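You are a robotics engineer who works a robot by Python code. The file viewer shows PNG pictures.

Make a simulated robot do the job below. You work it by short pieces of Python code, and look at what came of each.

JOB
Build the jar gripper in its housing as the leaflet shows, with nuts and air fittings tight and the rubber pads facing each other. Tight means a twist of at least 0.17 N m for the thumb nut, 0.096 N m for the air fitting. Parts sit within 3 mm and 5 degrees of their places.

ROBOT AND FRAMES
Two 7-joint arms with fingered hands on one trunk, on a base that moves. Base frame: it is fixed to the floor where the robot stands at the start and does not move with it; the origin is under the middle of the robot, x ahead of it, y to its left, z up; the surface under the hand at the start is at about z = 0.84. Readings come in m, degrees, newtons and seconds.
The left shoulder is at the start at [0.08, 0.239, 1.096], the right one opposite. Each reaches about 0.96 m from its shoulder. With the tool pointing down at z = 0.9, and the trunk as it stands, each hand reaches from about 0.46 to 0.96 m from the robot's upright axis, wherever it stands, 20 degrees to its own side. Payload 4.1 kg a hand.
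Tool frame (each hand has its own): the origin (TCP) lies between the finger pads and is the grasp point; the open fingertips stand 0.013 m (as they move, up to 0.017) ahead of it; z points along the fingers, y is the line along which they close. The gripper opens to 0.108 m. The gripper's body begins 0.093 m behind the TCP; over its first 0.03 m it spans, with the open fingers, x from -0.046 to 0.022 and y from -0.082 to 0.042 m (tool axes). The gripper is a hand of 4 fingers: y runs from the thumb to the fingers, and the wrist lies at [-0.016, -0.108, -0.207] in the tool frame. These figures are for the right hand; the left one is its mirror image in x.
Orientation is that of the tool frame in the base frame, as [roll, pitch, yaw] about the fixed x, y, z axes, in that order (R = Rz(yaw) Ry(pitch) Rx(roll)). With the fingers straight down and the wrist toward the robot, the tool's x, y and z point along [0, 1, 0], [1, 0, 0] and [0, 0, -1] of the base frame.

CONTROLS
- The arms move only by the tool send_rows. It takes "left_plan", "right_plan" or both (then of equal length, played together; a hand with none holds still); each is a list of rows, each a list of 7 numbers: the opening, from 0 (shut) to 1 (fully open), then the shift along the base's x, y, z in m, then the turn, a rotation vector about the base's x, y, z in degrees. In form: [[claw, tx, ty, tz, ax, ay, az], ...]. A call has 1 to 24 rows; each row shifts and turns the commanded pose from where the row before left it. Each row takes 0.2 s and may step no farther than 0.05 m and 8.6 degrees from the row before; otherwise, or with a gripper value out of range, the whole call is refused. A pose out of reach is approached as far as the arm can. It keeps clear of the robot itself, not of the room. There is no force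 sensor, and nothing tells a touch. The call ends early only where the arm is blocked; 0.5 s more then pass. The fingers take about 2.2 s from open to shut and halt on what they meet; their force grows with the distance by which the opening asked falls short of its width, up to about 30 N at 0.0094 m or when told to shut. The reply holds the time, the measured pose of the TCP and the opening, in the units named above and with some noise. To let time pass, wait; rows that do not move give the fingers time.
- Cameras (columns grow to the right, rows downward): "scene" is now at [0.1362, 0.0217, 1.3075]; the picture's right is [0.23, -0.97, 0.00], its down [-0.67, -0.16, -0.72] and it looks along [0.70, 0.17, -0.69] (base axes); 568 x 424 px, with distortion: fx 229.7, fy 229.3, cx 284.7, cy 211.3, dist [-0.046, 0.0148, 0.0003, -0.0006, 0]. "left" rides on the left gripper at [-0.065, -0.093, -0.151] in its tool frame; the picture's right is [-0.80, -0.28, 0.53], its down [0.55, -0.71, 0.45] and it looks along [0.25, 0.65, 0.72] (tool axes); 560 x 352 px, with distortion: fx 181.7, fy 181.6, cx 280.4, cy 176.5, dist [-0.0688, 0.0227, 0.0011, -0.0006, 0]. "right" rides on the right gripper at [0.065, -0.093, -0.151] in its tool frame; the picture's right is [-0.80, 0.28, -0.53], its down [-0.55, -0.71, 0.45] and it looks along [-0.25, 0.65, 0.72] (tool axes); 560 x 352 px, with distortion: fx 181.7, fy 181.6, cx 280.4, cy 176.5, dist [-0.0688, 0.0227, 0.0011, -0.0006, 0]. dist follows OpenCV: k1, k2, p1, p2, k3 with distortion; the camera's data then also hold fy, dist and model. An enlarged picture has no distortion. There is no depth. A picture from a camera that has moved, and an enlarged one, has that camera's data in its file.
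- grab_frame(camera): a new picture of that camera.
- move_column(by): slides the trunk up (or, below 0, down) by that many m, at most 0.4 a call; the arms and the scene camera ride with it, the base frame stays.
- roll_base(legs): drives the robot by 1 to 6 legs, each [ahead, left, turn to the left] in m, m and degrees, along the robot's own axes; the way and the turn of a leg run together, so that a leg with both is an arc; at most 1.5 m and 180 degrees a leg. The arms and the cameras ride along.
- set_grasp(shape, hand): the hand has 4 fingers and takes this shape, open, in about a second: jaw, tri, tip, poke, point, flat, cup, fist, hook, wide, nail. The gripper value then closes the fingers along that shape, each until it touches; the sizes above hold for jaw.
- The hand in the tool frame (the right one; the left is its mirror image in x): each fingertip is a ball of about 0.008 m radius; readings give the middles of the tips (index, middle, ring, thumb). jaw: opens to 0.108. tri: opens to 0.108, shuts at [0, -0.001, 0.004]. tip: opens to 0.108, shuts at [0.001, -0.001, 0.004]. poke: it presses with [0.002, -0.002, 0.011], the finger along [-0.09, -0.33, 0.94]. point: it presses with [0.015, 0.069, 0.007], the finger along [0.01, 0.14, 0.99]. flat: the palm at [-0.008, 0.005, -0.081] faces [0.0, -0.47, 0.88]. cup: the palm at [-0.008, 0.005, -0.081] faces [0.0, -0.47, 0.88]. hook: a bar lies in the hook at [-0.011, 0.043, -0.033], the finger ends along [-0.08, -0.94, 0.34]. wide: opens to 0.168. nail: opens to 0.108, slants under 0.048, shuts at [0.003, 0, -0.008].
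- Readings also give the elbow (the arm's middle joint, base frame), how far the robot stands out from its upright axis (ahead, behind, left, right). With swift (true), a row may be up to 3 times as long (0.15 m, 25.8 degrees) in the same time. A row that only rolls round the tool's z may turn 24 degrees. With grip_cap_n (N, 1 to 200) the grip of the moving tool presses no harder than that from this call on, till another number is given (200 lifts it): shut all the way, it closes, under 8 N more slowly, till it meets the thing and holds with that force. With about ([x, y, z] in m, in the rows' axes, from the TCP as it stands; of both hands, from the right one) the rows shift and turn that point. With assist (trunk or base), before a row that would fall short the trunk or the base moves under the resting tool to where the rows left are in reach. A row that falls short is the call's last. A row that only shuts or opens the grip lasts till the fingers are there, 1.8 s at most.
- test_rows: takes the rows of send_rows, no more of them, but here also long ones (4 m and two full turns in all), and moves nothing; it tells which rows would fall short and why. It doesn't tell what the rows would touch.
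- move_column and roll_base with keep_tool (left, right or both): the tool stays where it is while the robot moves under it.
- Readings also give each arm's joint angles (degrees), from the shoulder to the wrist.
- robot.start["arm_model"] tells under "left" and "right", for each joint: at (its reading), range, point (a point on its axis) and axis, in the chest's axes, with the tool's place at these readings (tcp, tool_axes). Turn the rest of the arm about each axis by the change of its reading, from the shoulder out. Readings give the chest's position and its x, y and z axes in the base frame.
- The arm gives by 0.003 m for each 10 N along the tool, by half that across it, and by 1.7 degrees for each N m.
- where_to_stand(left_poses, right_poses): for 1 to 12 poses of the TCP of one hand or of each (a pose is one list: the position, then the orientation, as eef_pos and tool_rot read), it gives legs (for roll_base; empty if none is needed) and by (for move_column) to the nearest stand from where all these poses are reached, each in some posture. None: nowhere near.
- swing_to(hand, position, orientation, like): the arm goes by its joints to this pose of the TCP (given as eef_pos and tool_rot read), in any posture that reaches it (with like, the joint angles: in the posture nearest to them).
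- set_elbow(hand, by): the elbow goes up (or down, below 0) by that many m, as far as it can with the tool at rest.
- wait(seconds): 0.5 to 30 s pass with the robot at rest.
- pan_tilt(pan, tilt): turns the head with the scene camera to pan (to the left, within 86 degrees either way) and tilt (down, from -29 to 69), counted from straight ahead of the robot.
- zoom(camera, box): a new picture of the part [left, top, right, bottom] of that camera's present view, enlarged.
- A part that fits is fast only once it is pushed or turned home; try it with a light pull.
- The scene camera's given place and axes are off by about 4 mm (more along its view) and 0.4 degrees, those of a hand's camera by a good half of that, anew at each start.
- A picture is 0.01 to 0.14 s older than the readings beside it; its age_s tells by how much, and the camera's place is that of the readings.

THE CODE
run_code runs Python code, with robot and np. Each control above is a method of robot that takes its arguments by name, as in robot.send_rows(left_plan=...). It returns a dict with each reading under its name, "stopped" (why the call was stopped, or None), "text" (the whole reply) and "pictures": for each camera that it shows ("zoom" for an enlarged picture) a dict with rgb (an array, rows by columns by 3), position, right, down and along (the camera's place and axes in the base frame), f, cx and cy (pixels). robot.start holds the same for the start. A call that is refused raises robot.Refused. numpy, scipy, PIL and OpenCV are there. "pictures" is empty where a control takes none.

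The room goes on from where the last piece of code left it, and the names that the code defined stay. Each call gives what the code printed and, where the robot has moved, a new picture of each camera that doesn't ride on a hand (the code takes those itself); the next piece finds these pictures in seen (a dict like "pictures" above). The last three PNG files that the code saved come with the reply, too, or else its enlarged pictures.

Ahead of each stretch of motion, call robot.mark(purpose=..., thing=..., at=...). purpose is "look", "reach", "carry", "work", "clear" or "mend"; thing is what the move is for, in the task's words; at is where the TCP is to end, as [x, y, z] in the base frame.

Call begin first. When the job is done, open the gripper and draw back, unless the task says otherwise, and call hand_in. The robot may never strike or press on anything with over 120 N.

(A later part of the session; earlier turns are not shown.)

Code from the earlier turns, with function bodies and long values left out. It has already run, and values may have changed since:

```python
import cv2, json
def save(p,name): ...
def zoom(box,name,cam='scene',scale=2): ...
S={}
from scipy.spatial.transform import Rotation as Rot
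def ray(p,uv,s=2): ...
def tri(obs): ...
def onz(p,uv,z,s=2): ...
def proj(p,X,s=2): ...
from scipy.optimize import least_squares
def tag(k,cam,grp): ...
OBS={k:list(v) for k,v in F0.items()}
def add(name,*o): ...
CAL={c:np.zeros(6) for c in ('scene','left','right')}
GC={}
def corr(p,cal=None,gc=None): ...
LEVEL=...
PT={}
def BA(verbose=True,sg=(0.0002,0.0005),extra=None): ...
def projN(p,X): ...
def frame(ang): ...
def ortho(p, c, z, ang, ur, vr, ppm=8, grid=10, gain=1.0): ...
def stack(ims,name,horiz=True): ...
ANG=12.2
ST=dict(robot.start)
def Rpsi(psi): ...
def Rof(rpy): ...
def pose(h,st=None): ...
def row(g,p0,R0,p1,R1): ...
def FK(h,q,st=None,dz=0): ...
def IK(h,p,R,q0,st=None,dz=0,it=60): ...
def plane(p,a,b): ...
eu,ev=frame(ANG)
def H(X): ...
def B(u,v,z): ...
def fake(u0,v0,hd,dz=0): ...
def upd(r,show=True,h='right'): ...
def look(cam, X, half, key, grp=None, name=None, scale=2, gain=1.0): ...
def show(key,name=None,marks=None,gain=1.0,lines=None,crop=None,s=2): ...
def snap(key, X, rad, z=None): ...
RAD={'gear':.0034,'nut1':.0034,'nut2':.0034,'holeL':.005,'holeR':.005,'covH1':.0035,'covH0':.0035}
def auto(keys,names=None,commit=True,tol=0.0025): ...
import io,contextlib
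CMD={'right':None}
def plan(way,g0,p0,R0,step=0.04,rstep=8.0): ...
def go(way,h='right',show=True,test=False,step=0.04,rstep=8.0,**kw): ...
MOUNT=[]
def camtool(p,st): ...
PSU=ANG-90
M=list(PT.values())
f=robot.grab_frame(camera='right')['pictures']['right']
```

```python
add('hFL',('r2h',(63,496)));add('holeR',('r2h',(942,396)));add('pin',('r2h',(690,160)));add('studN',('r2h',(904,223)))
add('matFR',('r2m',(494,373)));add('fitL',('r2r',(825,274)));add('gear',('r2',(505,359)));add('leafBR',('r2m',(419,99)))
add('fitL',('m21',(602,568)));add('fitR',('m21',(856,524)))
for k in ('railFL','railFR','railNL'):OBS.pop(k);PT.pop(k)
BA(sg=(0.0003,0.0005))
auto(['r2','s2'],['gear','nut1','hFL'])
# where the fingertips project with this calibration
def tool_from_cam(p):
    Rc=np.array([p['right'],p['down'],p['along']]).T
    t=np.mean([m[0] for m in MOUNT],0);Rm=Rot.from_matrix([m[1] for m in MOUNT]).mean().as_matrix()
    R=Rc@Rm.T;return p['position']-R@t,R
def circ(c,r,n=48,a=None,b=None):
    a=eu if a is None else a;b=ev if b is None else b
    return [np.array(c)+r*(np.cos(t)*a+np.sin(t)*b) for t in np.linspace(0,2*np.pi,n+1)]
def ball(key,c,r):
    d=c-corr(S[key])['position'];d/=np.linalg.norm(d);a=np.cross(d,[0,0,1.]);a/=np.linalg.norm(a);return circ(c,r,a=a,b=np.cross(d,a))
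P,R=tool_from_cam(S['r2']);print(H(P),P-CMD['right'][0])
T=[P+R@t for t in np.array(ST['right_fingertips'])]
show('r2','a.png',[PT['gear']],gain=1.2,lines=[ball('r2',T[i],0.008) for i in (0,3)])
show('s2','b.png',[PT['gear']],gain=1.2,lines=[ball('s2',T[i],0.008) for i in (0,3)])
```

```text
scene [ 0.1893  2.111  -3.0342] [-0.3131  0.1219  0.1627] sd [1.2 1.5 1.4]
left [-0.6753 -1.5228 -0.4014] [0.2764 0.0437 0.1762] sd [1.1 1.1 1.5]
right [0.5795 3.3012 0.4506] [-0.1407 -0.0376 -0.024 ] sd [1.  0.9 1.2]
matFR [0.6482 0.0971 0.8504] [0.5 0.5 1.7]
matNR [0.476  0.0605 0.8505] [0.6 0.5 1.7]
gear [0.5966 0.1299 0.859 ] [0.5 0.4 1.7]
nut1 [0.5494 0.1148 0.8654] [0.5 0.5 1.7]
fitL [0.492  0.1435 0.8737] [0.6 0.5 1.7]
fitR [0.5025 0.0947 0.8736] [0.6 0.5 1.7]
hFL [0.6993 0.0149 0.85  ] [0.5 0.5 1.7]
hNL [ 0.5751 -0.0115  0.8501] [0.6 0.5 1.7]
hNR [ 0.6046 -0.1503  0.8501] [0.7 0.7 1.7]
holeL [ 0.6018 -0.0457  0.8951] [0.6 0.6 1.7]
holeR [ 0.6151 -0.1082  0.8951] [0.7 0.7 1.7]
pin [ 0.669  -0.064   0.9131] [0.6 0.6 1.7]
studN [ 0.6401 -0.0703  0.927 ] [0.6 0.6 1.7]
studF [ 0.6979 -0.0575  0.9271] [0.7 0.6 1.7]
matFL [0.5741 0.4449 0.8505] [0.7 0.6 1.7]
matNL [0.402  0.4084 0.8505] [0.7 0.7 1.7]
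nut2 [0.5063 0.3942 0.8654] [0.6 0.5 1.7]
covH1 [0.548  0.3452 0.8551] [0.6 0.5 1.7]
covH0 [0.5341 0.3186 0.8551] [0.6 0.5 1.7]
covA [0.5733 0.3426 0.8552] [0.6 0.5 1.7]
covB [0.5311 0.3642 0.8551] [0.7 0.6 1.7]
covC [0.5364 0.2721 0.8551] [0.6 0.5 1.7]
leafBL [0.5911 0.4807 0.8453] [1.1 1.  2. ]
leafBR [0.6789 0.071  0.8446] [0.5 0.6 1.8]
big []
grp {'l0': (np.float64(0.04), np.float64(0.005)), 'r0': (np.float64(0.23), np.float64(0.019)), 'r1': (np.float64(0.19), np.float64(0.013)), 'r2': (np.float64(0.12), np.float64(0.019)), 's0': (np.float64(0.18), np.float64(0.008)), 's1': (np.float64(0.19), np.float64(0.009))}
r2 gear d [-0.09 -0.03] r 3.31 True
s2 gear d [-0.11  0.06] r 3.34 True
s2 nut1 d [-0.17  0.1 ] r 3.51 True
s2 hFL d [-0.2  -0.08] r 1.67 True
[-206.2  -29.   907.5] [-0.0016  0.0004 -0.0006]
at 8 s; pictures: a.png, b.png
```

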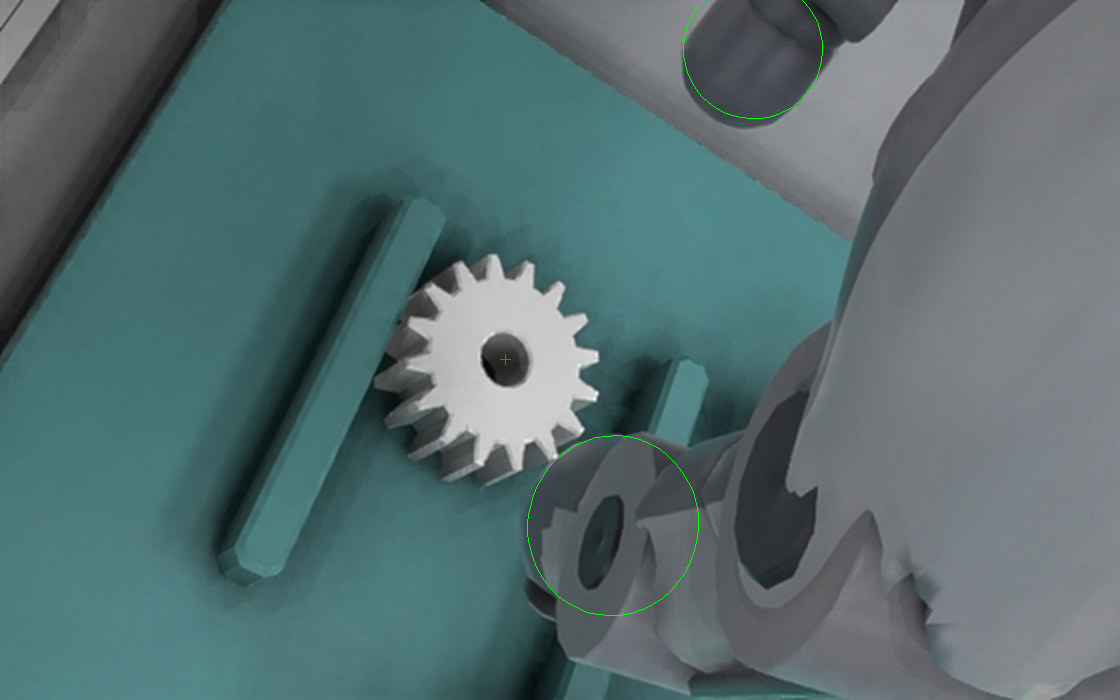

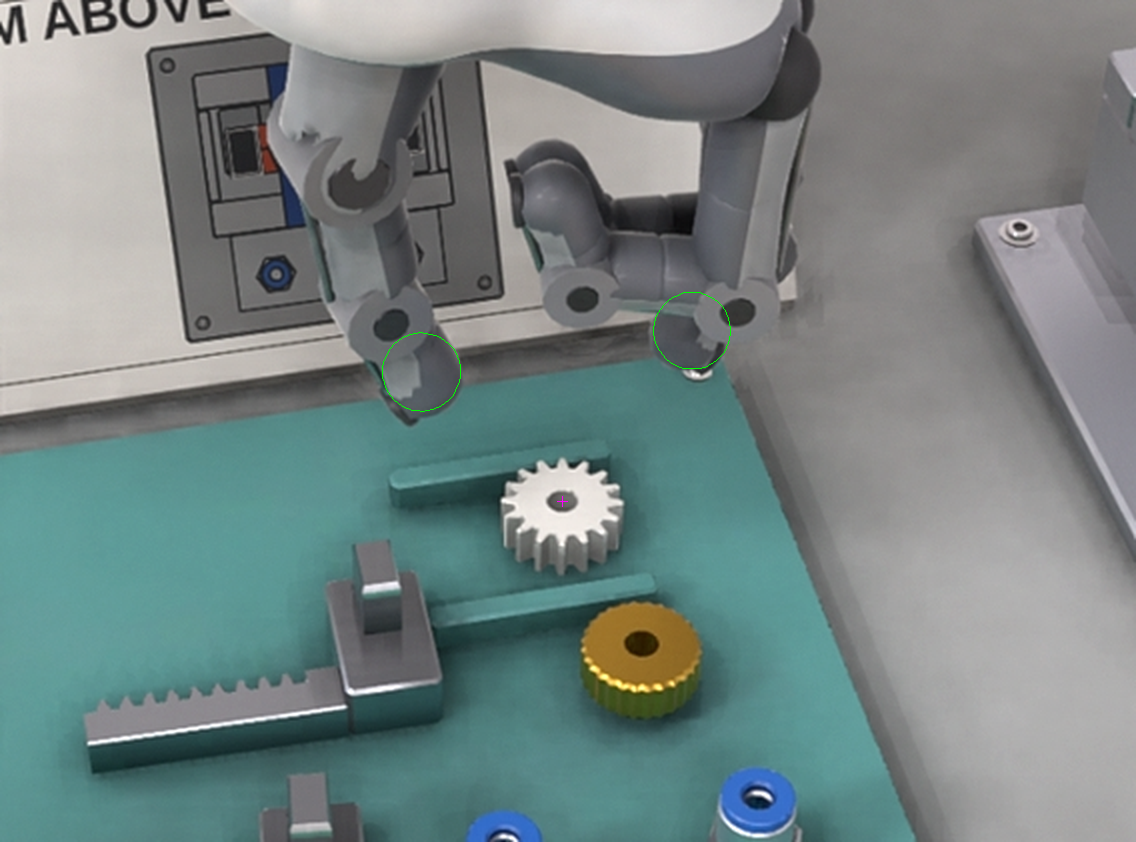

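```python
def toolnow():
    f=robot.grab_frame(camera='right')['pictures']['right'];camtool(f,ST);return tool_from_cam(f)
def tn():
    return tool_from_cam(robot.grab_frame(camera='right')['pictures']['right'])
def rep():
    P,R=toolnow();c=CMD['right'];d=P-c[0]
    print('tool',H(P),'err uvz',(1000*np.array([d@eu,d@ev,d[2]])).round(1),'rot err',Rot.from_matrix(R@c[1].T).as_rotvec(degrees=True).round(2));return P,R
def UV(u,v,z=0): return (u*eu+v*ev+np.array([0,0,z]))/1000
tgt=np.array([*PT['gear'][:2],0.8640])+UV(0.5,0.5)+np.array([0.0012,-0.0003,0.0])
go([(tgt+[0,0,0.012],Rpsi(PSU),0.34,2),(tgt,Rpsi(PSU),0.34,2)])
P,R=rep()
T=[P+R@t for t in np.array(ST['right_fingertips'])]
look('right',PT['gear'],47,'r3');look('scene',PT['gear'],45,'s3')
show('r3','a.png',[PT['gear']],gain=1.3,lines=[ball('r3',T[i],0.008) for i in (0,3)])
show('s3','b.png',[PT['gear']],gain=1.2,lines=[ball('s3',T[i],0.008) for i in (0,3)])
print([H(T[i])-H(PT['gear']) for i in (0,3)])
```

```text
t 9.0 stop None H [-204.5  -29.1  864.5] rot [-179.9, 0.1, 12.1] psi -77.9 w 0.0386 elbow [ -29.4 -134.  1232. ] q [104.6, 36.3, -106.3, 91.7, -83.3, 96.8, -20.7]
  tips [[-0.6, 26.1, 4.1], [-9.0, -4.1, -49.3], [-26.9, -7.7, -60.8], [-1.8, -26.4, 3.3]]
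  cmd [-203.9  -28.2  864. ] meas-cmd [-1.1  0.5  0.5]
tool [-205.1  -30.3  864.8] err uvz [-1.3 -2.2  0.8] rot err [ 0.03  0.24 -0.18]
[array([25.9, -1.3,  1.6]), array([-26.6,  -2.3,   2.5])]
at 9 s; pictures: scene, a.png, b.png
```

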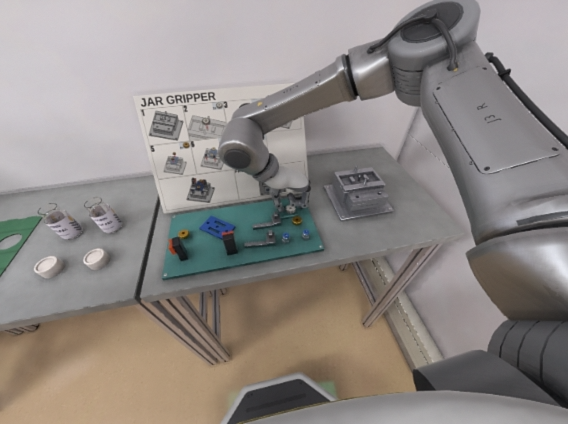

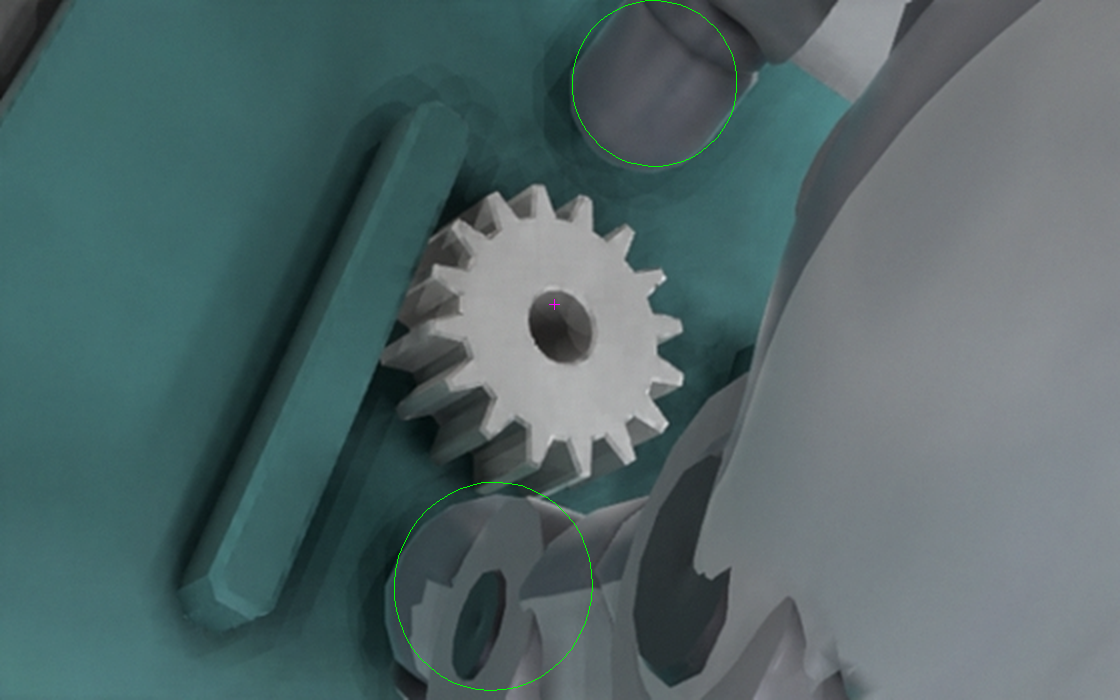

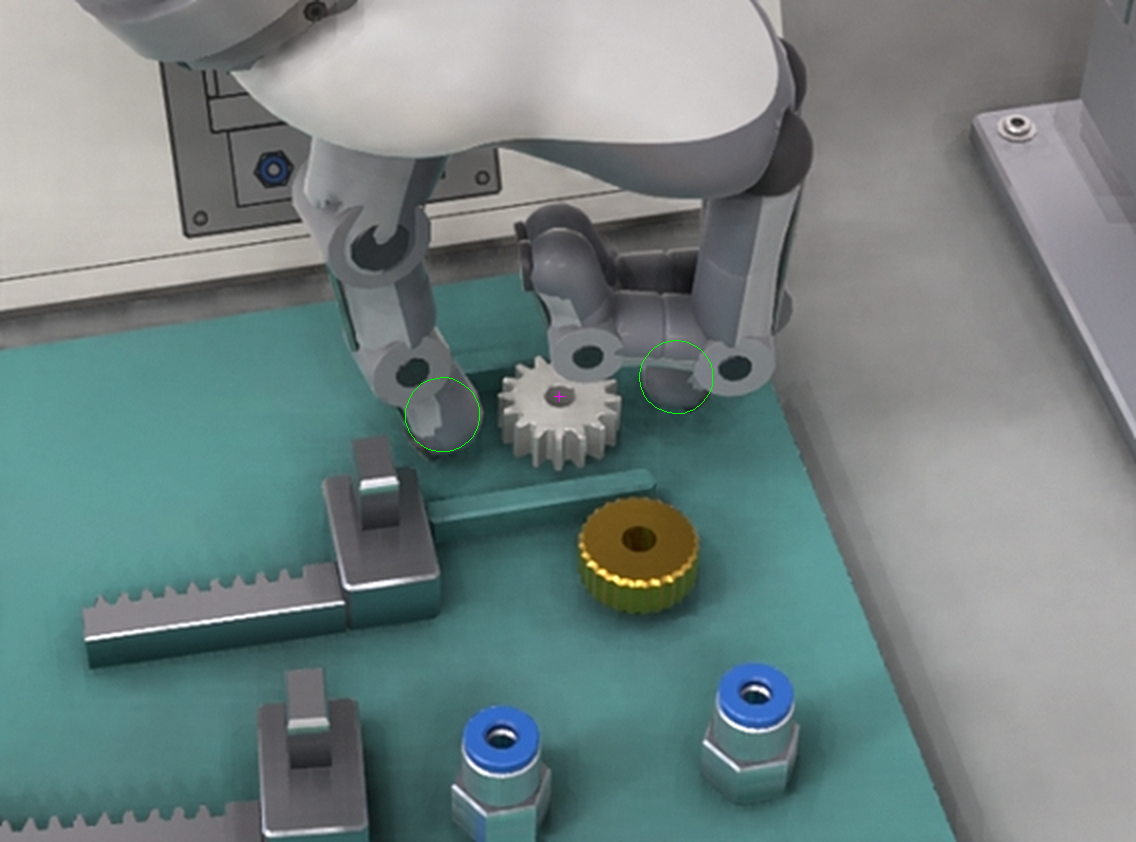

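```python
for key,st in (('right0',robot.start),('right1',S['rm1']['st']),('r2',S['r2']['st']),('r3',S['r3']['st'])):
    P,R=tool_from_cam(S[key]);Pf,Rf=FK('right',st['right_joint angles'],st)[:2];Pe,Re=pose('right',st)
    print(key,'cam-FK',(1000*(P-Pf)).round(1),'eef-FK',(1000*(Pe-Pf)).round(1),'rot cam-eef',Rot.from_matrix(R@Re.T).as_rotvec(degrees=True).round(2),st['chest position'])
look('right',B(-20,0,890),47,'r3h','r3');show('r3h','a.png',list(PT.values()),gain=1.4)
look('right',B(-260,-90,865),90,'r3r','r3');show('r3r','b.png',list(PT.values()),gain=1.3)
look('right',B(-140,20,850),47,'r3m','r3');show('r3m','c.png',list(PT.values()),gain=1.3)
```

```text
right0 cam-FK [ 3.4  0.5 -2.9] eef-FK [ 4.8  0.7 -3.1] rot cam-eef [0.05 0.06 0.09] [0.0043, 0.0027, 1.0934]
right1 cam-FK [ 3.8  3.  -3.4] eef-FK [ 3.2  1.5 -2.9] rot cam-eef [0.11 0.08 0.02] [0.0324, 0.1393, 1.0935]
r2 cam-FK [ 2.1  0.7 -2.8] eef-FK [ 1.9  1.7 -2.8] rot cam-eef [-0.1   0.02 -0.03] [0.0323, 0.1397, 1.0945]
r3 cam-FK [ 0.7  1.7 -2.5] eef-FK [ 2.   1.4 -2.8] rot cam-eef [-0.05  0.12 -0.08] [0.0324, 0.1398, 1.0946]
at 9 s; pictures: a.png, b.png, c.png
```

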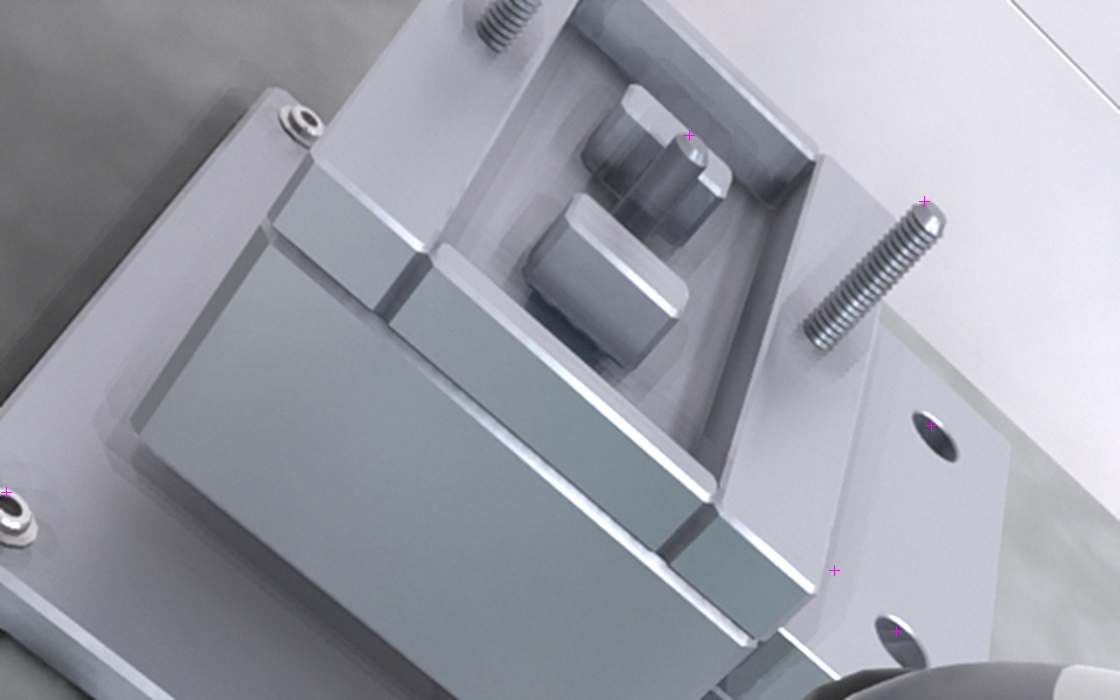

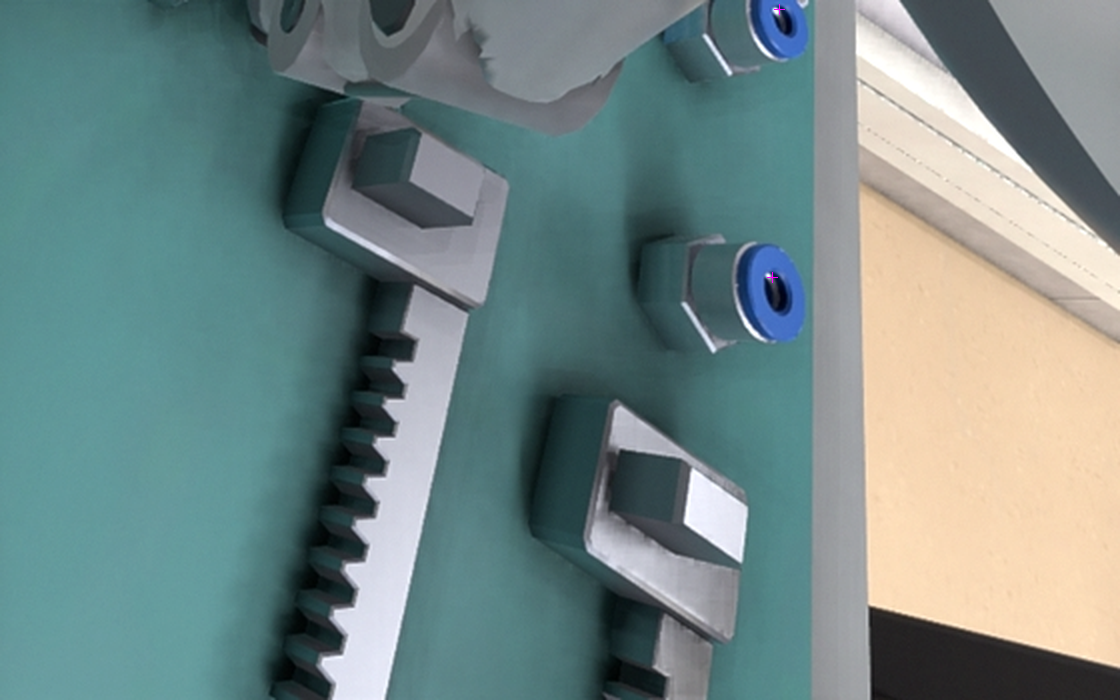

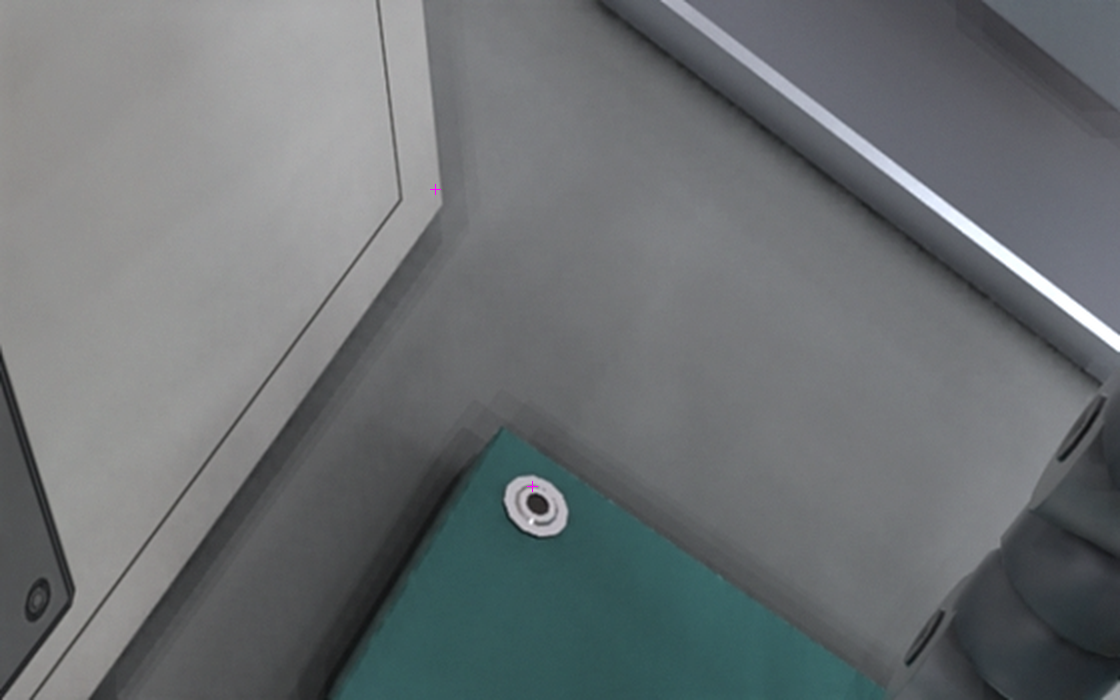

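```python
add('hFL',('r3h',(9,505)));add('holeR',('r3h',(935,436)));add('pin',('r3h',(693,146)));add('studN',('r3h',(930,213)))
add('matFR',('r3m',(538,503)));add('fitL',('r3r',(776,291)));add('fitR',('r3r',(783,22)));add('gear',('r3',(561,326)));add('leafBR',('r3m',(441,205)))
add('hFR',('r3h',(308,121)),('r2h',(369,88)));LEVEL[1].append('hFR');RAD['hFR']=0.0015
import inspect
def BA(verbose=True,extra=None,sh=(0.0009,0.0012),ss=(0.0002,0.0003)):
    names=[k for k in OBS if len({S[c]['grp'] for c,_ in OBS[k]})>1]
    gcam={S[c]['grp']:S[c]['cam'] for k in names for c,_ in OBS[k]};grps=sorted(gcam)
    cams=['scene','left','right']
    X0=np.array([tri([(corr(S[c]),uv) for c,uv in OBS[k]])[0] for k in names])
    pics=sorted({c for k in names for c,_ in OBS[k]})
    def unpack(x):
        cal={c:x[6*i:6*i+6] for i,c in enumerate(cams)}
        gc={g:x[18+6*i:24+6*i] for i,g in enumerate(grps)}
        return cal,gc,dict(zip(names,x[18+6*len(grps):].reshape(-1,3)))
    def res(x,detail=False):
        cal,gc,X=unpack(x);Q={c:corr(S[c],cal[S[c]['cam']],gc[S[c]['grp']]) for c in pics}
        r=[];D=[]
        for k in names:
            for c,uv in OBS[k]:
                e=(proj(Q[c],X[k])-uv);r.extend(e/1.0);D.append((k,c,e))
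        if detail: return D
        for c in cams:
            s=1 if c=='scene' else 0.6
            r.extend(cal[c][:3]/(np.array([0.003,0.003,0.005])*s));r.extend(cal[c][3:]/(np.radians(0.35)*s))
        for g in grps:
            sg=ss if gcam[g]=='scene' else sh
            r.extend(gc[g][:3]/sg[0]);r.extend(gc[g][3:]/sg[1])
        for L in LEVEL:
            z=np.array([X[k][2] for k in L if k in X])
            if len(z)>1:r.extend((z-z.mean())/0.0001)
        if extra: r.extend(extra(X,cal,gc))
        return np.array(r)
    x0=np.concatenate([np.concatenate([CAL[c] for c in cams])]+[GC.get(g,np.zeros(6)) for g in grps]+[X0.ravel()])
    s=least_squares(res,x0,loss='soft_l1',x_scale=1e-3,f_scale=2.5)
    cal,gc,X=unpack(s.x);CAL.update(cal);GC.update(gc);PT.update(X)
    C=np.linalg.inv(s.jac.T@s.jac);sd=np.sqrt(np.diag(C))
    if verbose:
        for i,c in enumerate(cams):print(c,1000*cal[c][:3],np.degrees(cal[c][3:]),'sd',(1000*sd[6*i:6*i+3]).round(1))
        print('pin',X['pin'],(1000*sd[18+6*len(grps):].reshape(-1,3)[names.index('pin')]).round(1))
        print({k:H(X[k]).tolist() for k in names})
        print('big',[(k,c,e.round(1)) for k,c,e in res(s.x,True) if np.linalg.norm(e)>2.5])
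        for g in grps:print(g,(1000*gc[g][:3]).round(1),np.degrees(gc[g][3:]).round(2))
BA()
```

```text
scene [ 0.5525  1.7024 -2.7491] [-0.2885  0.0521  0.0601] sd [1.3 1.5 1.7]
left [-0.6567 -1.1936 -0.4161] [ 0.2089 -0.0278  0.057 ] sd [1.3 1.3 1.6]
right [-0.1578  2.1441  0.2429] [-0.0627 -0.0454 -0.1524] sd [1.1 0.9 1.3]
pin [ 0.6704 -0.0634  0.9133] [0.8 0.9 1.7]
{'matFR': [-162.0, 13.3, 850.7], 'matNR': [-162.3, -162.9, 850.7], 'gear': [-204.9, -30.4, 859.2], 'nut1': [-200.0, -79.7, 865.6], 'fitL': [-240.0, -129.8, 873.8], 'fitR': [-190.3, -129.8, 873.8], 'hFL': [-70.9, 46.1, 850.2], 'hNL': [-71.1, -80.9, 850.2], 'hNR': [71.0, -81.0, 850.2], 'holeL': [-32.1, -61.9, 895.3], 'holeR': [31.9, -62.1, 895.3], 'pin': [0.0, 0.0, 913.3], 'studN': [0.0, -29.7, 927.2], 'studF': [-0.4, 29.6, 927.3], 'matFL': [-517.6, 13.4, 850.7], 'matNL': [-517.9, -162.5, 850.7], 'nut2': [-482.2, -63.6, 865.6], 'covH1': [-425.6, -33.0, 855.4], 'covH0': [-402.5, -52.1, 855.4], 'covA': [-417.8, -8.8, 855.4], 'covB': [-447.8, -45.6, 855.3], 'covC': [-356.6, -59.6, 855.4], 'leafBL': [-549.0, 37.6, 845.6], 'leafBR': [-130.2, 37.7, 845.1], 'hFR': [70.0, 45.8, 850.2]}
big []
l0 [-0.2 -0.3 -0. ] [ 0.02 -0.    0.01]
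r0 [ 0.4 -0.3  0.4] [ 0.01  0.   -0.05]
r1 [ 0.2  0.5 -0.2] [-0.01  0.   -0.03]
r2 [-0.1  1.  -0.4] [-0.05  0.    0.05]
r3 [-0.5 -0.6  0.2] [ 0.04 -0.01  0.02]
s0 [-0.1 -0.   0.1] [ 0. -0.  0.]
s1 [ 0.1  0.  -0.1] [-0.  0. -0.]
s2 [ 0.  0. -0.] [-0.  0. -0.]
at 9 s; pictures: none, as the robot has not moved
```

```python
MT=np.array([0.0654,-0.0928,-0.1513]);MR=Rot.from_matrix([m[1] for m in MOUNT]).mean().as_matrix()
def toolof(key):
    p=corr(S[key],cal=np.zeros(6));Rc=np.array([p['right'],p['down'],p['along']]).T
    R=Rc@MR.T;return p['position']-R@MT,R
def uvz(d): return (1000*np.array([d@eu,d@ev,d[2]])).round(2)
for key,c in (('r2',np.array([0.5987,0.131,0.908])),('r3',CMD['right'][0])):
    P,R=toolof(key);print(key,H(P),'tool-cmd',uvz(P-c),Rot.from_matrix(R@Rpsi(PSU).T).as_rotvec(degrees=True).round(2),'eef-tool',uvz(pose('right',S[key]['st'])[0]-P))
T=[P+R@t for t in np.array(ST['right_fingertips'])]
print([uvz(T[i]-PT['gear']) for i in (0,3)])
stack([show('r3',None,[PT['gear']],gain=1.3,lines=[ball('r3',T[i],0.008) for i in (0,3)],crop=(300,0,850,700)),
show('s3',None,[PT['gear']],gain=1.4,lines=[ball('s3',T[i],0.008) for i in (0,3)],s=4,crop=(750,550,1500,1100))],'a.png');
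```

```text
r2 [-206.8  -29.9  907.5] tool-cmd [-1.62 -0.91 -0.54] [ 0.    0.13 -0.19] eef-tool [ 0.16 -0.2  -0.06]
r3 [-204.3  -30.5  865. ] tool-cmd [-0.82 -0.85  1.  ] [ 0.01  0.21 -0.17] eef-tool [ 0.15 -0.12 -0.5 ]
[array([26.66, -0.79,  1.63]), array([-25.85,  -1.84,   2.48])]
at 9 s; pictures: a.png
```

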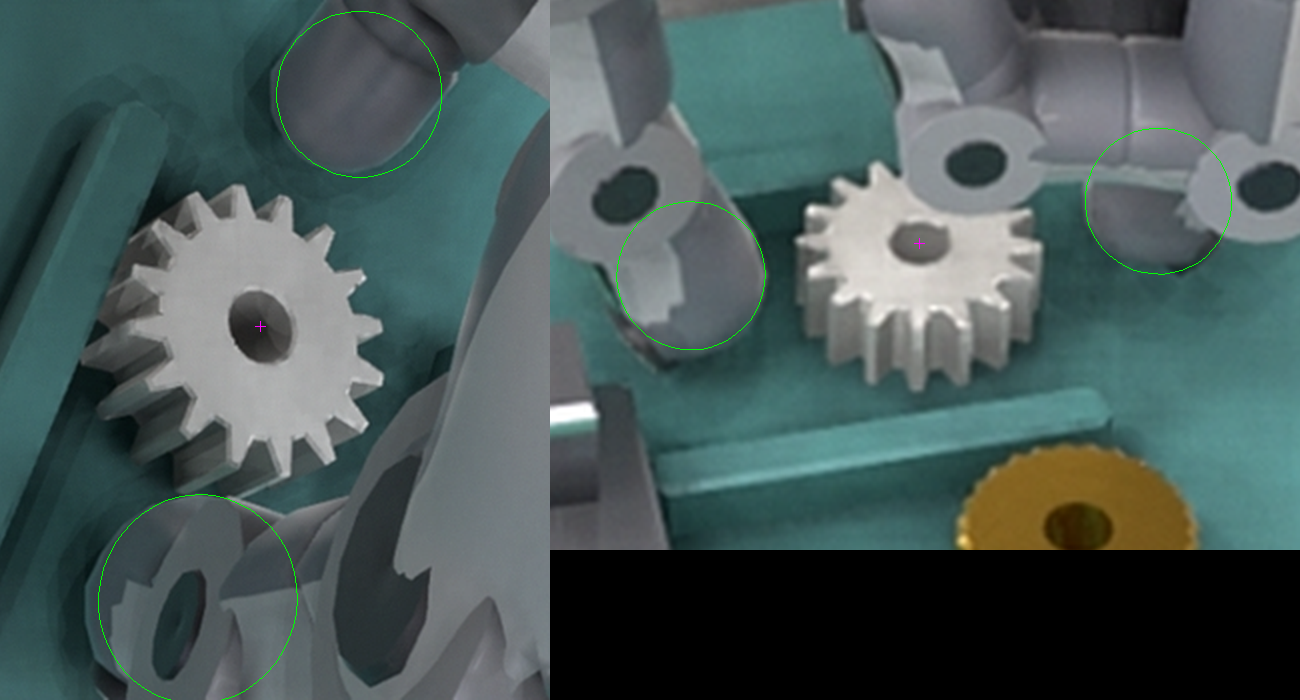

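```python
p=CMD['right'][0]+UV(-0.3,0.5,-2.3)
go([(p,Rpsi(PSU),0.34),(p,Rpsi(PSU),0.0)],grip_cap_n=10)
look('right',PT['gear'],47,'r4');look('scene',PT['gear'],45,'s4')
P,R=pose('right');T=[P+R@t for t in np.array(ST['right_fingertips'])]
print([uvz(T[i]-PT['gear']) for i in (0,3)])
show('r4','a.png',[PT['gear']],gain=1.3)
show('s4','b.png',[PT['gear']],gain=1.4,s=4,crop=(650,450,1600,1150));
```

```text
t 10.6 stop None H [-203.4  -30.2  861.5] rot [180.0, 0.1, 12.1] psi -77.9 w 0.0223 elbow [ -32.1 -131.5 1227.4] q [104.5, 36.1, -106.4, 91.6, -83.4, 96.8, -20.6]
  tips [[-0.7, 17.0, 4.6], [-8.7, -4.8, -53.7], [-27.1, -7.7, -62.6], [-1.7, -19.1, 3.0]]
  cmd [-203.8  -29.1  861.7] meas-cmd [-0.9 -0.6 -0.2]
[array([18.52, -0.52, -2.35]), array([-17.58,  -1.45,  -0.75])]
at 11 s; pictures: scene, a.png, b.png
```

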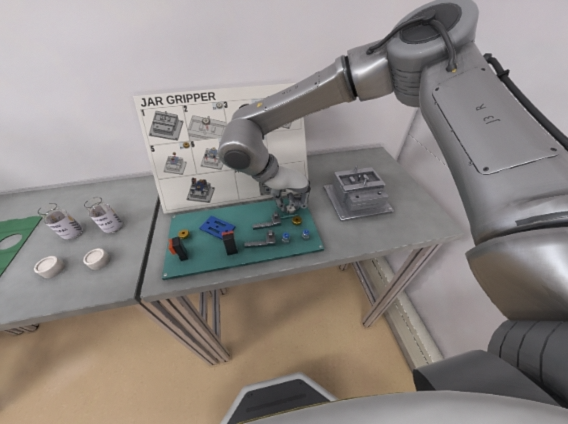

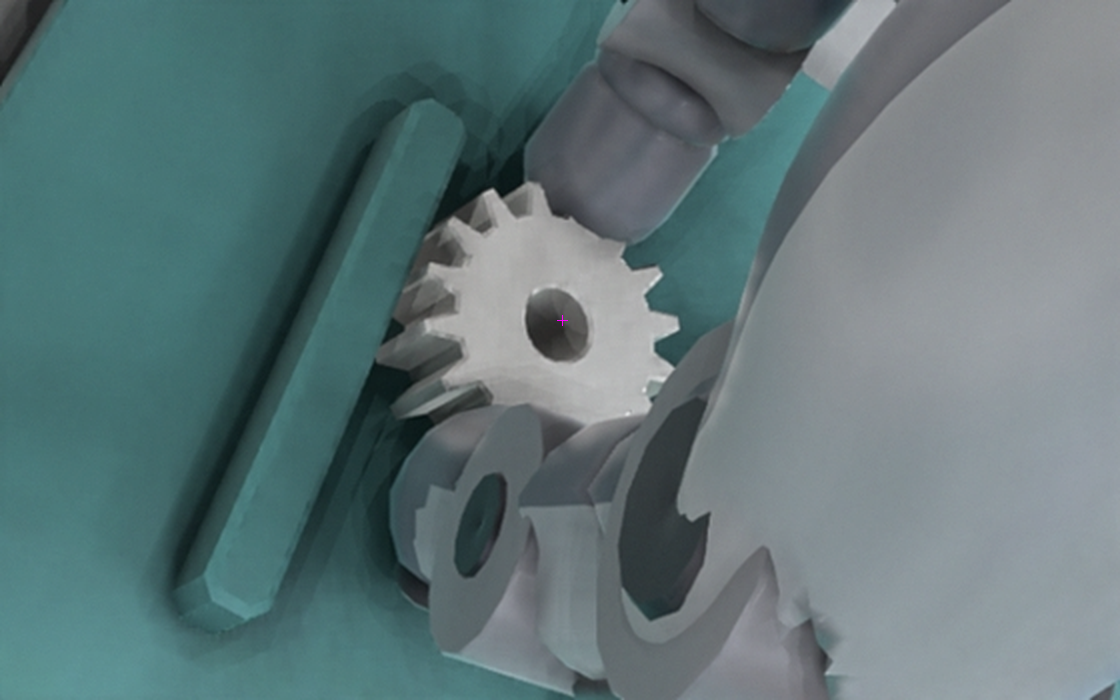

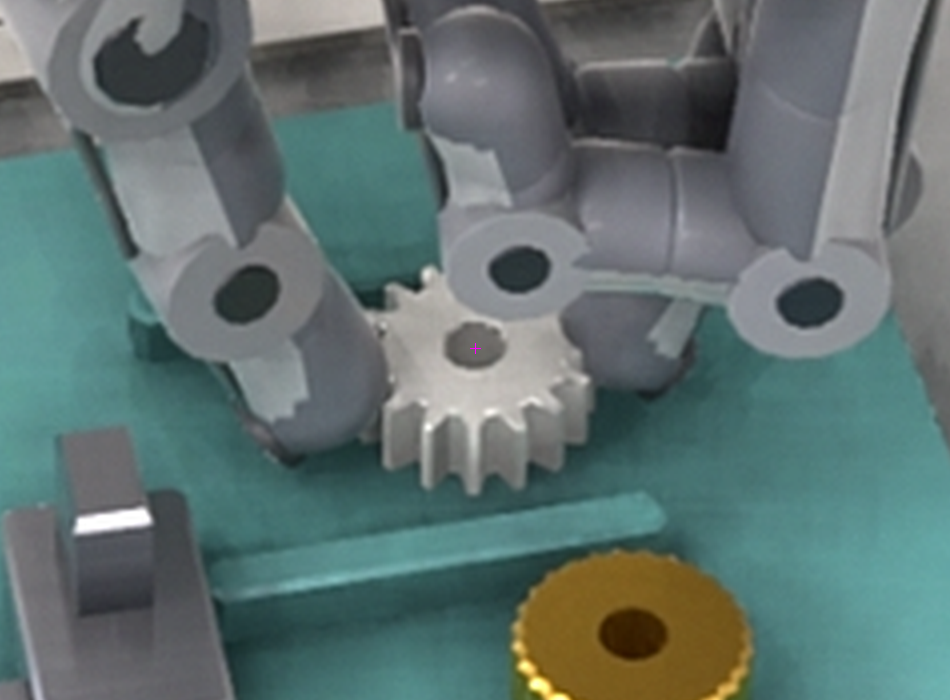

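```python
def rect(p,X,half,ppm,a=None,b=None):
    a=eu if a is None else a;b=ev if b is None else b
    g=np.arange(-int(half*ppm),int(half*ppm)+1)/ppm/1000
    U,V=np.meshgrid(g,g);W=np.array(X)+U[...,None]*a+V[...,None]*b
    m=projN(p,W).astype(np.float32)
    ok=(m[...,0]>=0)&(m[...,1]>=0)&(m[...,0]<=p['rgb'].shape[1]-1)&(m[...,1]<=p['rgb'].shape[0]-1)
    return cv2.remap(p['rgb'].astype(np.float32),m[...,0],m[...,1],cv2.INTER_CUBIC,borderMode=cv2.BORDER_REPLICATE),U,V,ok
def find(key,X,rad,search=2.5):
    p=corr(S[key]);ppm=10;r=rad*1000
    im,U,V,ok=rect(p,X,r*1.7+search,ppm);im=im.max(2)
    n=int(r*1.6*ppm);yy,xx=np.mgrid[-n:n+1,-n:n+1];rr=np.hypot(xx,yy)/ppm
    k=(rr>r*1.05)*(rr<r*1.5)*1.0;k/=k.sum();k2=(rr<r*0.95)*(rr>r*0.4)*1.0;k-=k2/k2.sum()
    sc=cv2.filter2D(im,-1,k.astype(np.float32));sc[np.hypot(U,V)*1000>search]=-1e9
    i=np.unravel_index(sc.argmax(),sc.shape)
    if sc[i]<12:return None
    s=snap(key,np.array(X)+U[i]*eu+V[i]*ev,rad)
    if s is None or abs(s[2]/r-1)>0.15:return None
    return s
FIX=['matFR','matNR','matFL','matNL','hFL','hFR','hNL','hNR','holeL','holeR']
LOOSE=['covH0','covH1','nut1','nut2']
def locate(grp,cam='right',names=None,verbose=True,commit=True):
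    f=robot.grab_frame(camera=cam)['pictures'][cam];f.update(cam=cam,grp=grp,st=dict(ST));S[grp+'_f']=f
    GC.pop(grp,None);obs=[];Hh,W=f['rgb'].shape[:2]
    for k in (names or FIX+LOOSE):
        v=PT[k]-f['position']
        if v@f['along']<0.3*np.linalg.norm(v):continue
        c=proj(f,PT[k],1)
        if not(6<c[0]<W-6 and 6<c[1]<Hh-6):continue
        key=grp+'_'+k;look(cam,PT[k],46,key,grp)
        s=find(key,PT[k],RAD[k],search=3 if cam!='scene' else 1.5)
        if s is not None:obs.append((k,key,s[0]))
    sg=(0.0002,0.0003) if cam=='scene' else (0.0008,0.001)
    def res(x,ob):
        r=[(proj(corr(S[key],gc=x),PT[k])-uv) for k,key,uv in ob]
        return np.concatenate(r+[x[:3]/sg[0],x[3:]/sg[1]])
    while True:
        s=least_squares(res,np.zeros(6),args=(obs,),x_scale=1e-3,loss='soft_l1',f_scale=1.5)
        e=np.linalg.norm(res(s.x,obs)[:-6].reshape(-1,2),axis=1)
        if len(obs)>1 and e.max()>3.5:obs.pop(int(e.argmax()))
        else:break
    GC[grp]=s.x;sd=np.sqrt(np.diag(np.linalg.inv(s.jac.T@s.jac)))
    if commit:
        for k,key,uv in obs:OBS[k]=[o for o in OBS[k] if S[o[0]]['grp']!=grp]+[(key,tuple(uv))]
    if verbose:print(grp,{k:round(x,1) for (k,_,_),x in zip(obs,e.tolist())},'shift',(1000*s.x[:3]).round(1),'sd',(1000*sd[:3]).round(1))
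    if cam=='right':
        P,R=toolof(grp+'_f')
        if verbose:print('   tool',H(P),'tool-cmd',uvz(P-CMD['right'][0]),'eef-tool',uvz(pose('right')[0]-P),'rot',Rot.from_matrix(R@CMD['right'][1].T).as_rotvec(degrees=True).round(2))
        return P,R
P,R=locate('r4');locate('s4','scene',commit=False)
a=find('r4',PT['gear'],0.0033);b=find('s4',PT['gear'],0.0033)
print(a,b)
if a is not None:
    print(uvz(a[1]-PT['gear']));INH=R.T@(a[1]-P);print('in hand',INH)
```

```text
r4 {'matFR': 0.3, 'matNR': 0.6, 'hFR': 1.4, 'holeR': 0.9} shift [ 0.5 -0.7 -0.8] sd [0.2 0.2 0.2]
   tool [-204.7  -30.2  863.6] tool-cmd [-0.87 -1.08  1.86] eef-tool [ 1.31  0.05 -2.06] rot [ 0.03  0.22 -0.13]
s4 {'matNR': 0.6, 'matFL': 0.2, 'matNL': 0.4, 'hFL': 0.1, 'hNR': 0.2, 'holeL': 0.3, 'holeR': 0.3, 'covH0': 0.2, 'covH1': 0.4, 'nut1': 0.1, 'nut2': 0.4} shift [0.1 0.1 0. ] sd [0.2 0.1 0.1]
(array([556.8174, 325.3776]), array([0.5972, 0.1303, 0.8592]), np.float64(3.34407614110779)) (array([561.6618, 397.5665]), array([0.5976, 0.1304, 0.8592]), np.float64(3.5148829934307027))
[ 0.07 -0.18  0.  ]
in hand [-0.0003 -0.0001  0.0043]
at 11 s; pictures: 125_zoom.png, 127_zoom.png, 129_zoom.png
```

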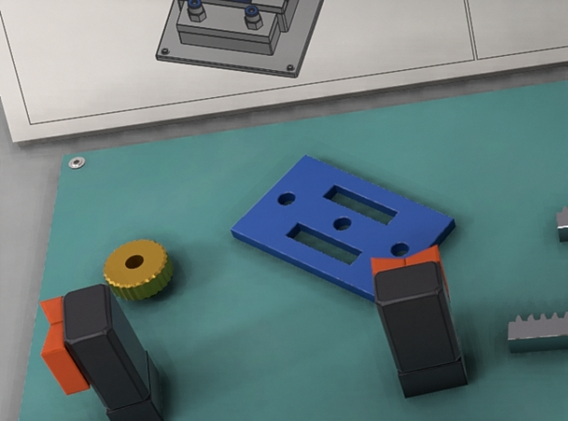

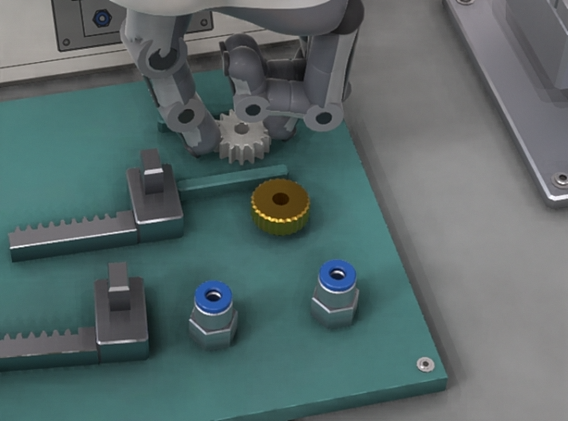

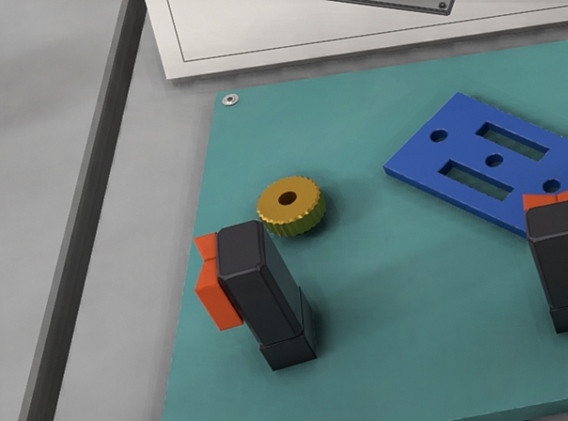

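```python
robot.mark(purpose='carry',thing='gear onto its pin',at=B(0,0,920).round(4).tolist())
Rg=Rpsi(PSU);p=CMD['right'][0]
go([(p+[0,0,0.012],Rg,0),(p+UV(4,1,45),Rg,0),(B(-165,-22,935),Rg,0),(B(-110,-10,950),Rg,0),(B(-25,0,946),Rg,0),(B(0.5,0.8,932),Rg,0,2)])
P,R=locate('r5')
look('right',P,47,'r5');look('scene',P,45,'s5');locate('s5','scene',commit=False)
G=P+R@INH
show('r5','a.png',[G,PT['pin']],gain=1.3)
show('s5','b.png',[G,PT['pin']],gain=1.4,s=4,crop=(650,450,1600,1150));
```

```text
t 13.4 stop None H [  2.9   1.8 932.4] rot [-179.9, 0.1, 12.1] psi -77.9 w 0.0178 elbow [ 122.5 -222.8 1270.7] q [108.7, 63.2, -111.4, 95.3, -91.5, 95.5, -43.9]
  tips [[-0.1, 16.5, 4.8], [-9.5, -1.9, -64.3], [-26.3, -4.4, -70.9], [-0.7, -18.0, 2.9]]
  cmd [  0.5   0.8 932. ] meas-cmd [ 1.5 -2.2  0.4]
r5 {'holeL': 0.1} shift [ 0.4 -0.8  0.4] sd [0.3 0.5 0.8]
   tool [  2.    1.5 932.9] tool-cmd [1.5  0.69 0.9 ] eef-tool [ 0.92  0.28 -0.5 ] rot [-0.01  0.19 -0.11]
s5 {'matFR': 0.6, 'matNR': 0.4, 'matFL': 0.1, 'matNL': 0.5, 'hFL': 0.2, 'hNR': 0.2, 'holeL': 0.4, 'holeR': 0.5, 'covH0': 0.2, 'covH1': 0.2, 'nut1': 0.2, 'nut2': 0.4} shift [0.1 0.  0. ] sd [0.2 0.1 0.1]
at 13 s; pictures: scene, a.png, b.png
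```

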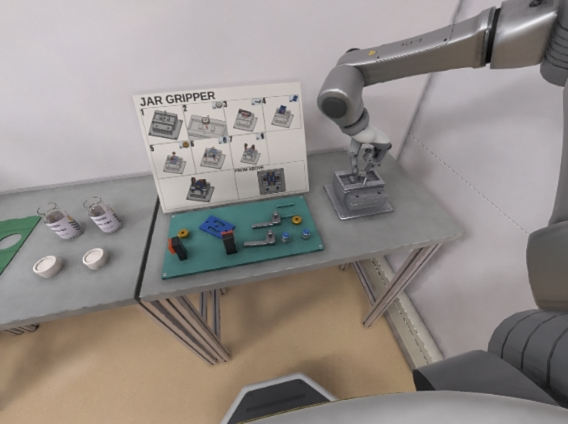

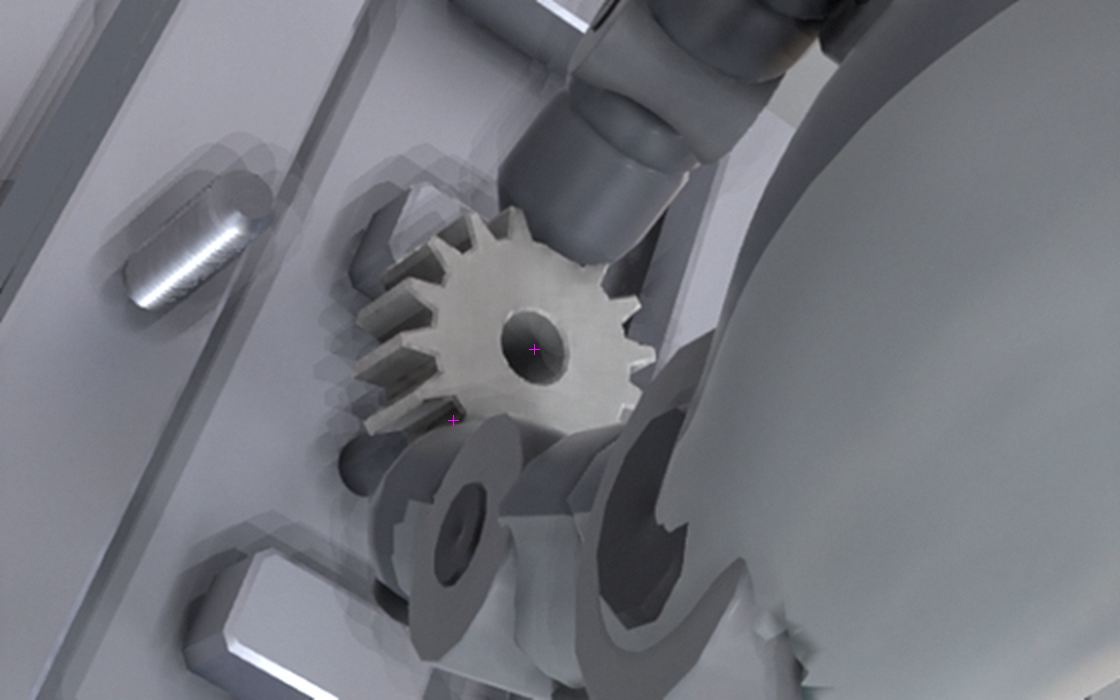

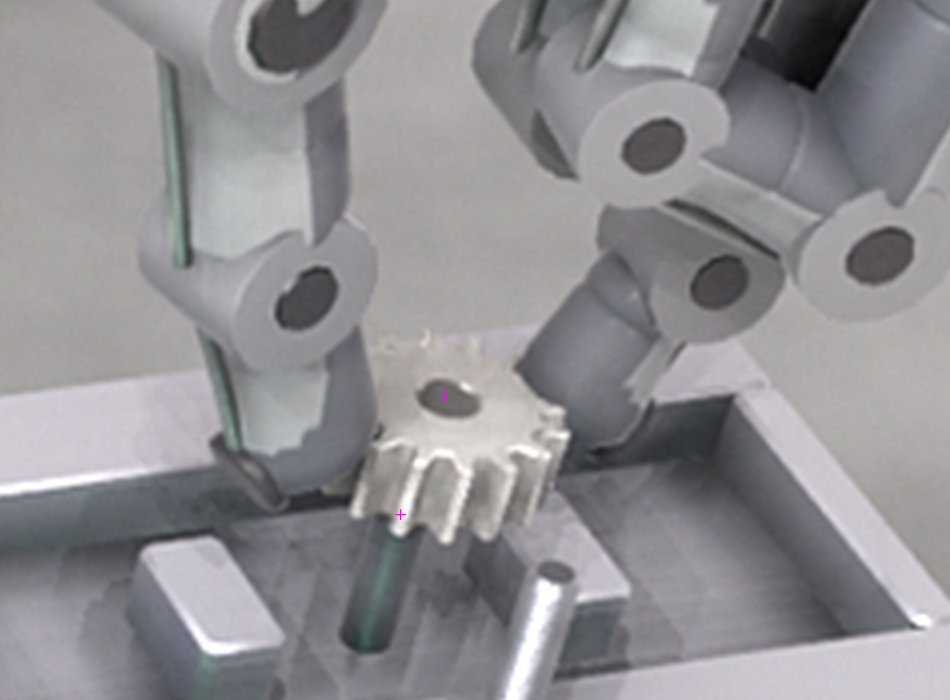

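```python
ZR=905.2;ZF=895.2
def rectl(u0,u1,v0,v1,z):return [B(u0,v0,z),B(u1,v0,z),B(u1,v1,z),B(u0,v1,z),B(u0,v0,z)]
def hmodel():
    L=[rectl(-60,60,-40,40,ZR),rectl(-54,54,-22.4,22.4,ZR),rectl(16,26,-10,10,ZR),rectl(-26,-16,-10,10,ZR),circ(B(0,0,ZF),.003),circ(B(0,0,913.3),.002)]
    for v in (-29.8,29.8):L+=[circ(B(0,v,ZR),.003),circ(B(0,v,927.3),.002)]
    for u in (-32,32):L.append(circ(B(u,-62,895.3),.005))
    return L
def gearl(c,ph,R=np.eye(3)):
    L=[]
    for i in range(16):
        a=np.radians(ph+11.25+22.5*i);t=R@(np.cos(a)*eu+np.sin(a)*ev)*0.0135
        L.append(([c+t*0.85,c+t,c+t+R@[0,0,-0.0095]],(255,0,0)))
    return L+[(circ(c,.0034,a=R@eu,b=R@ev),(255,0,0))]
a=find('r5',G,0.0033);b=find('s5',G,0.0033)
X,e=tri([(corr(S['r5']),a[0]),(corr(S['s5']),b[0])]);print(H(X),e,H(G),H(a[1]),H(b[1]))
show('r5','a.png',gain=1.3,lines=hmodel()+gearl(X,-1))
show('s5','b.png',gain=1.3,s=4,crop=(650,450,1600,1250),lines=hmodel()+gearl(X,-1));
```

```text
[  2.2   1.1 928.1] [np.float64(0.0), np.float64(0.0)] [  1.9   1.1 928.6] [  1.9   1.3 928.6] [  1.7   0.4 928.6]
at 13 s; pictures: a.png, b.png
```

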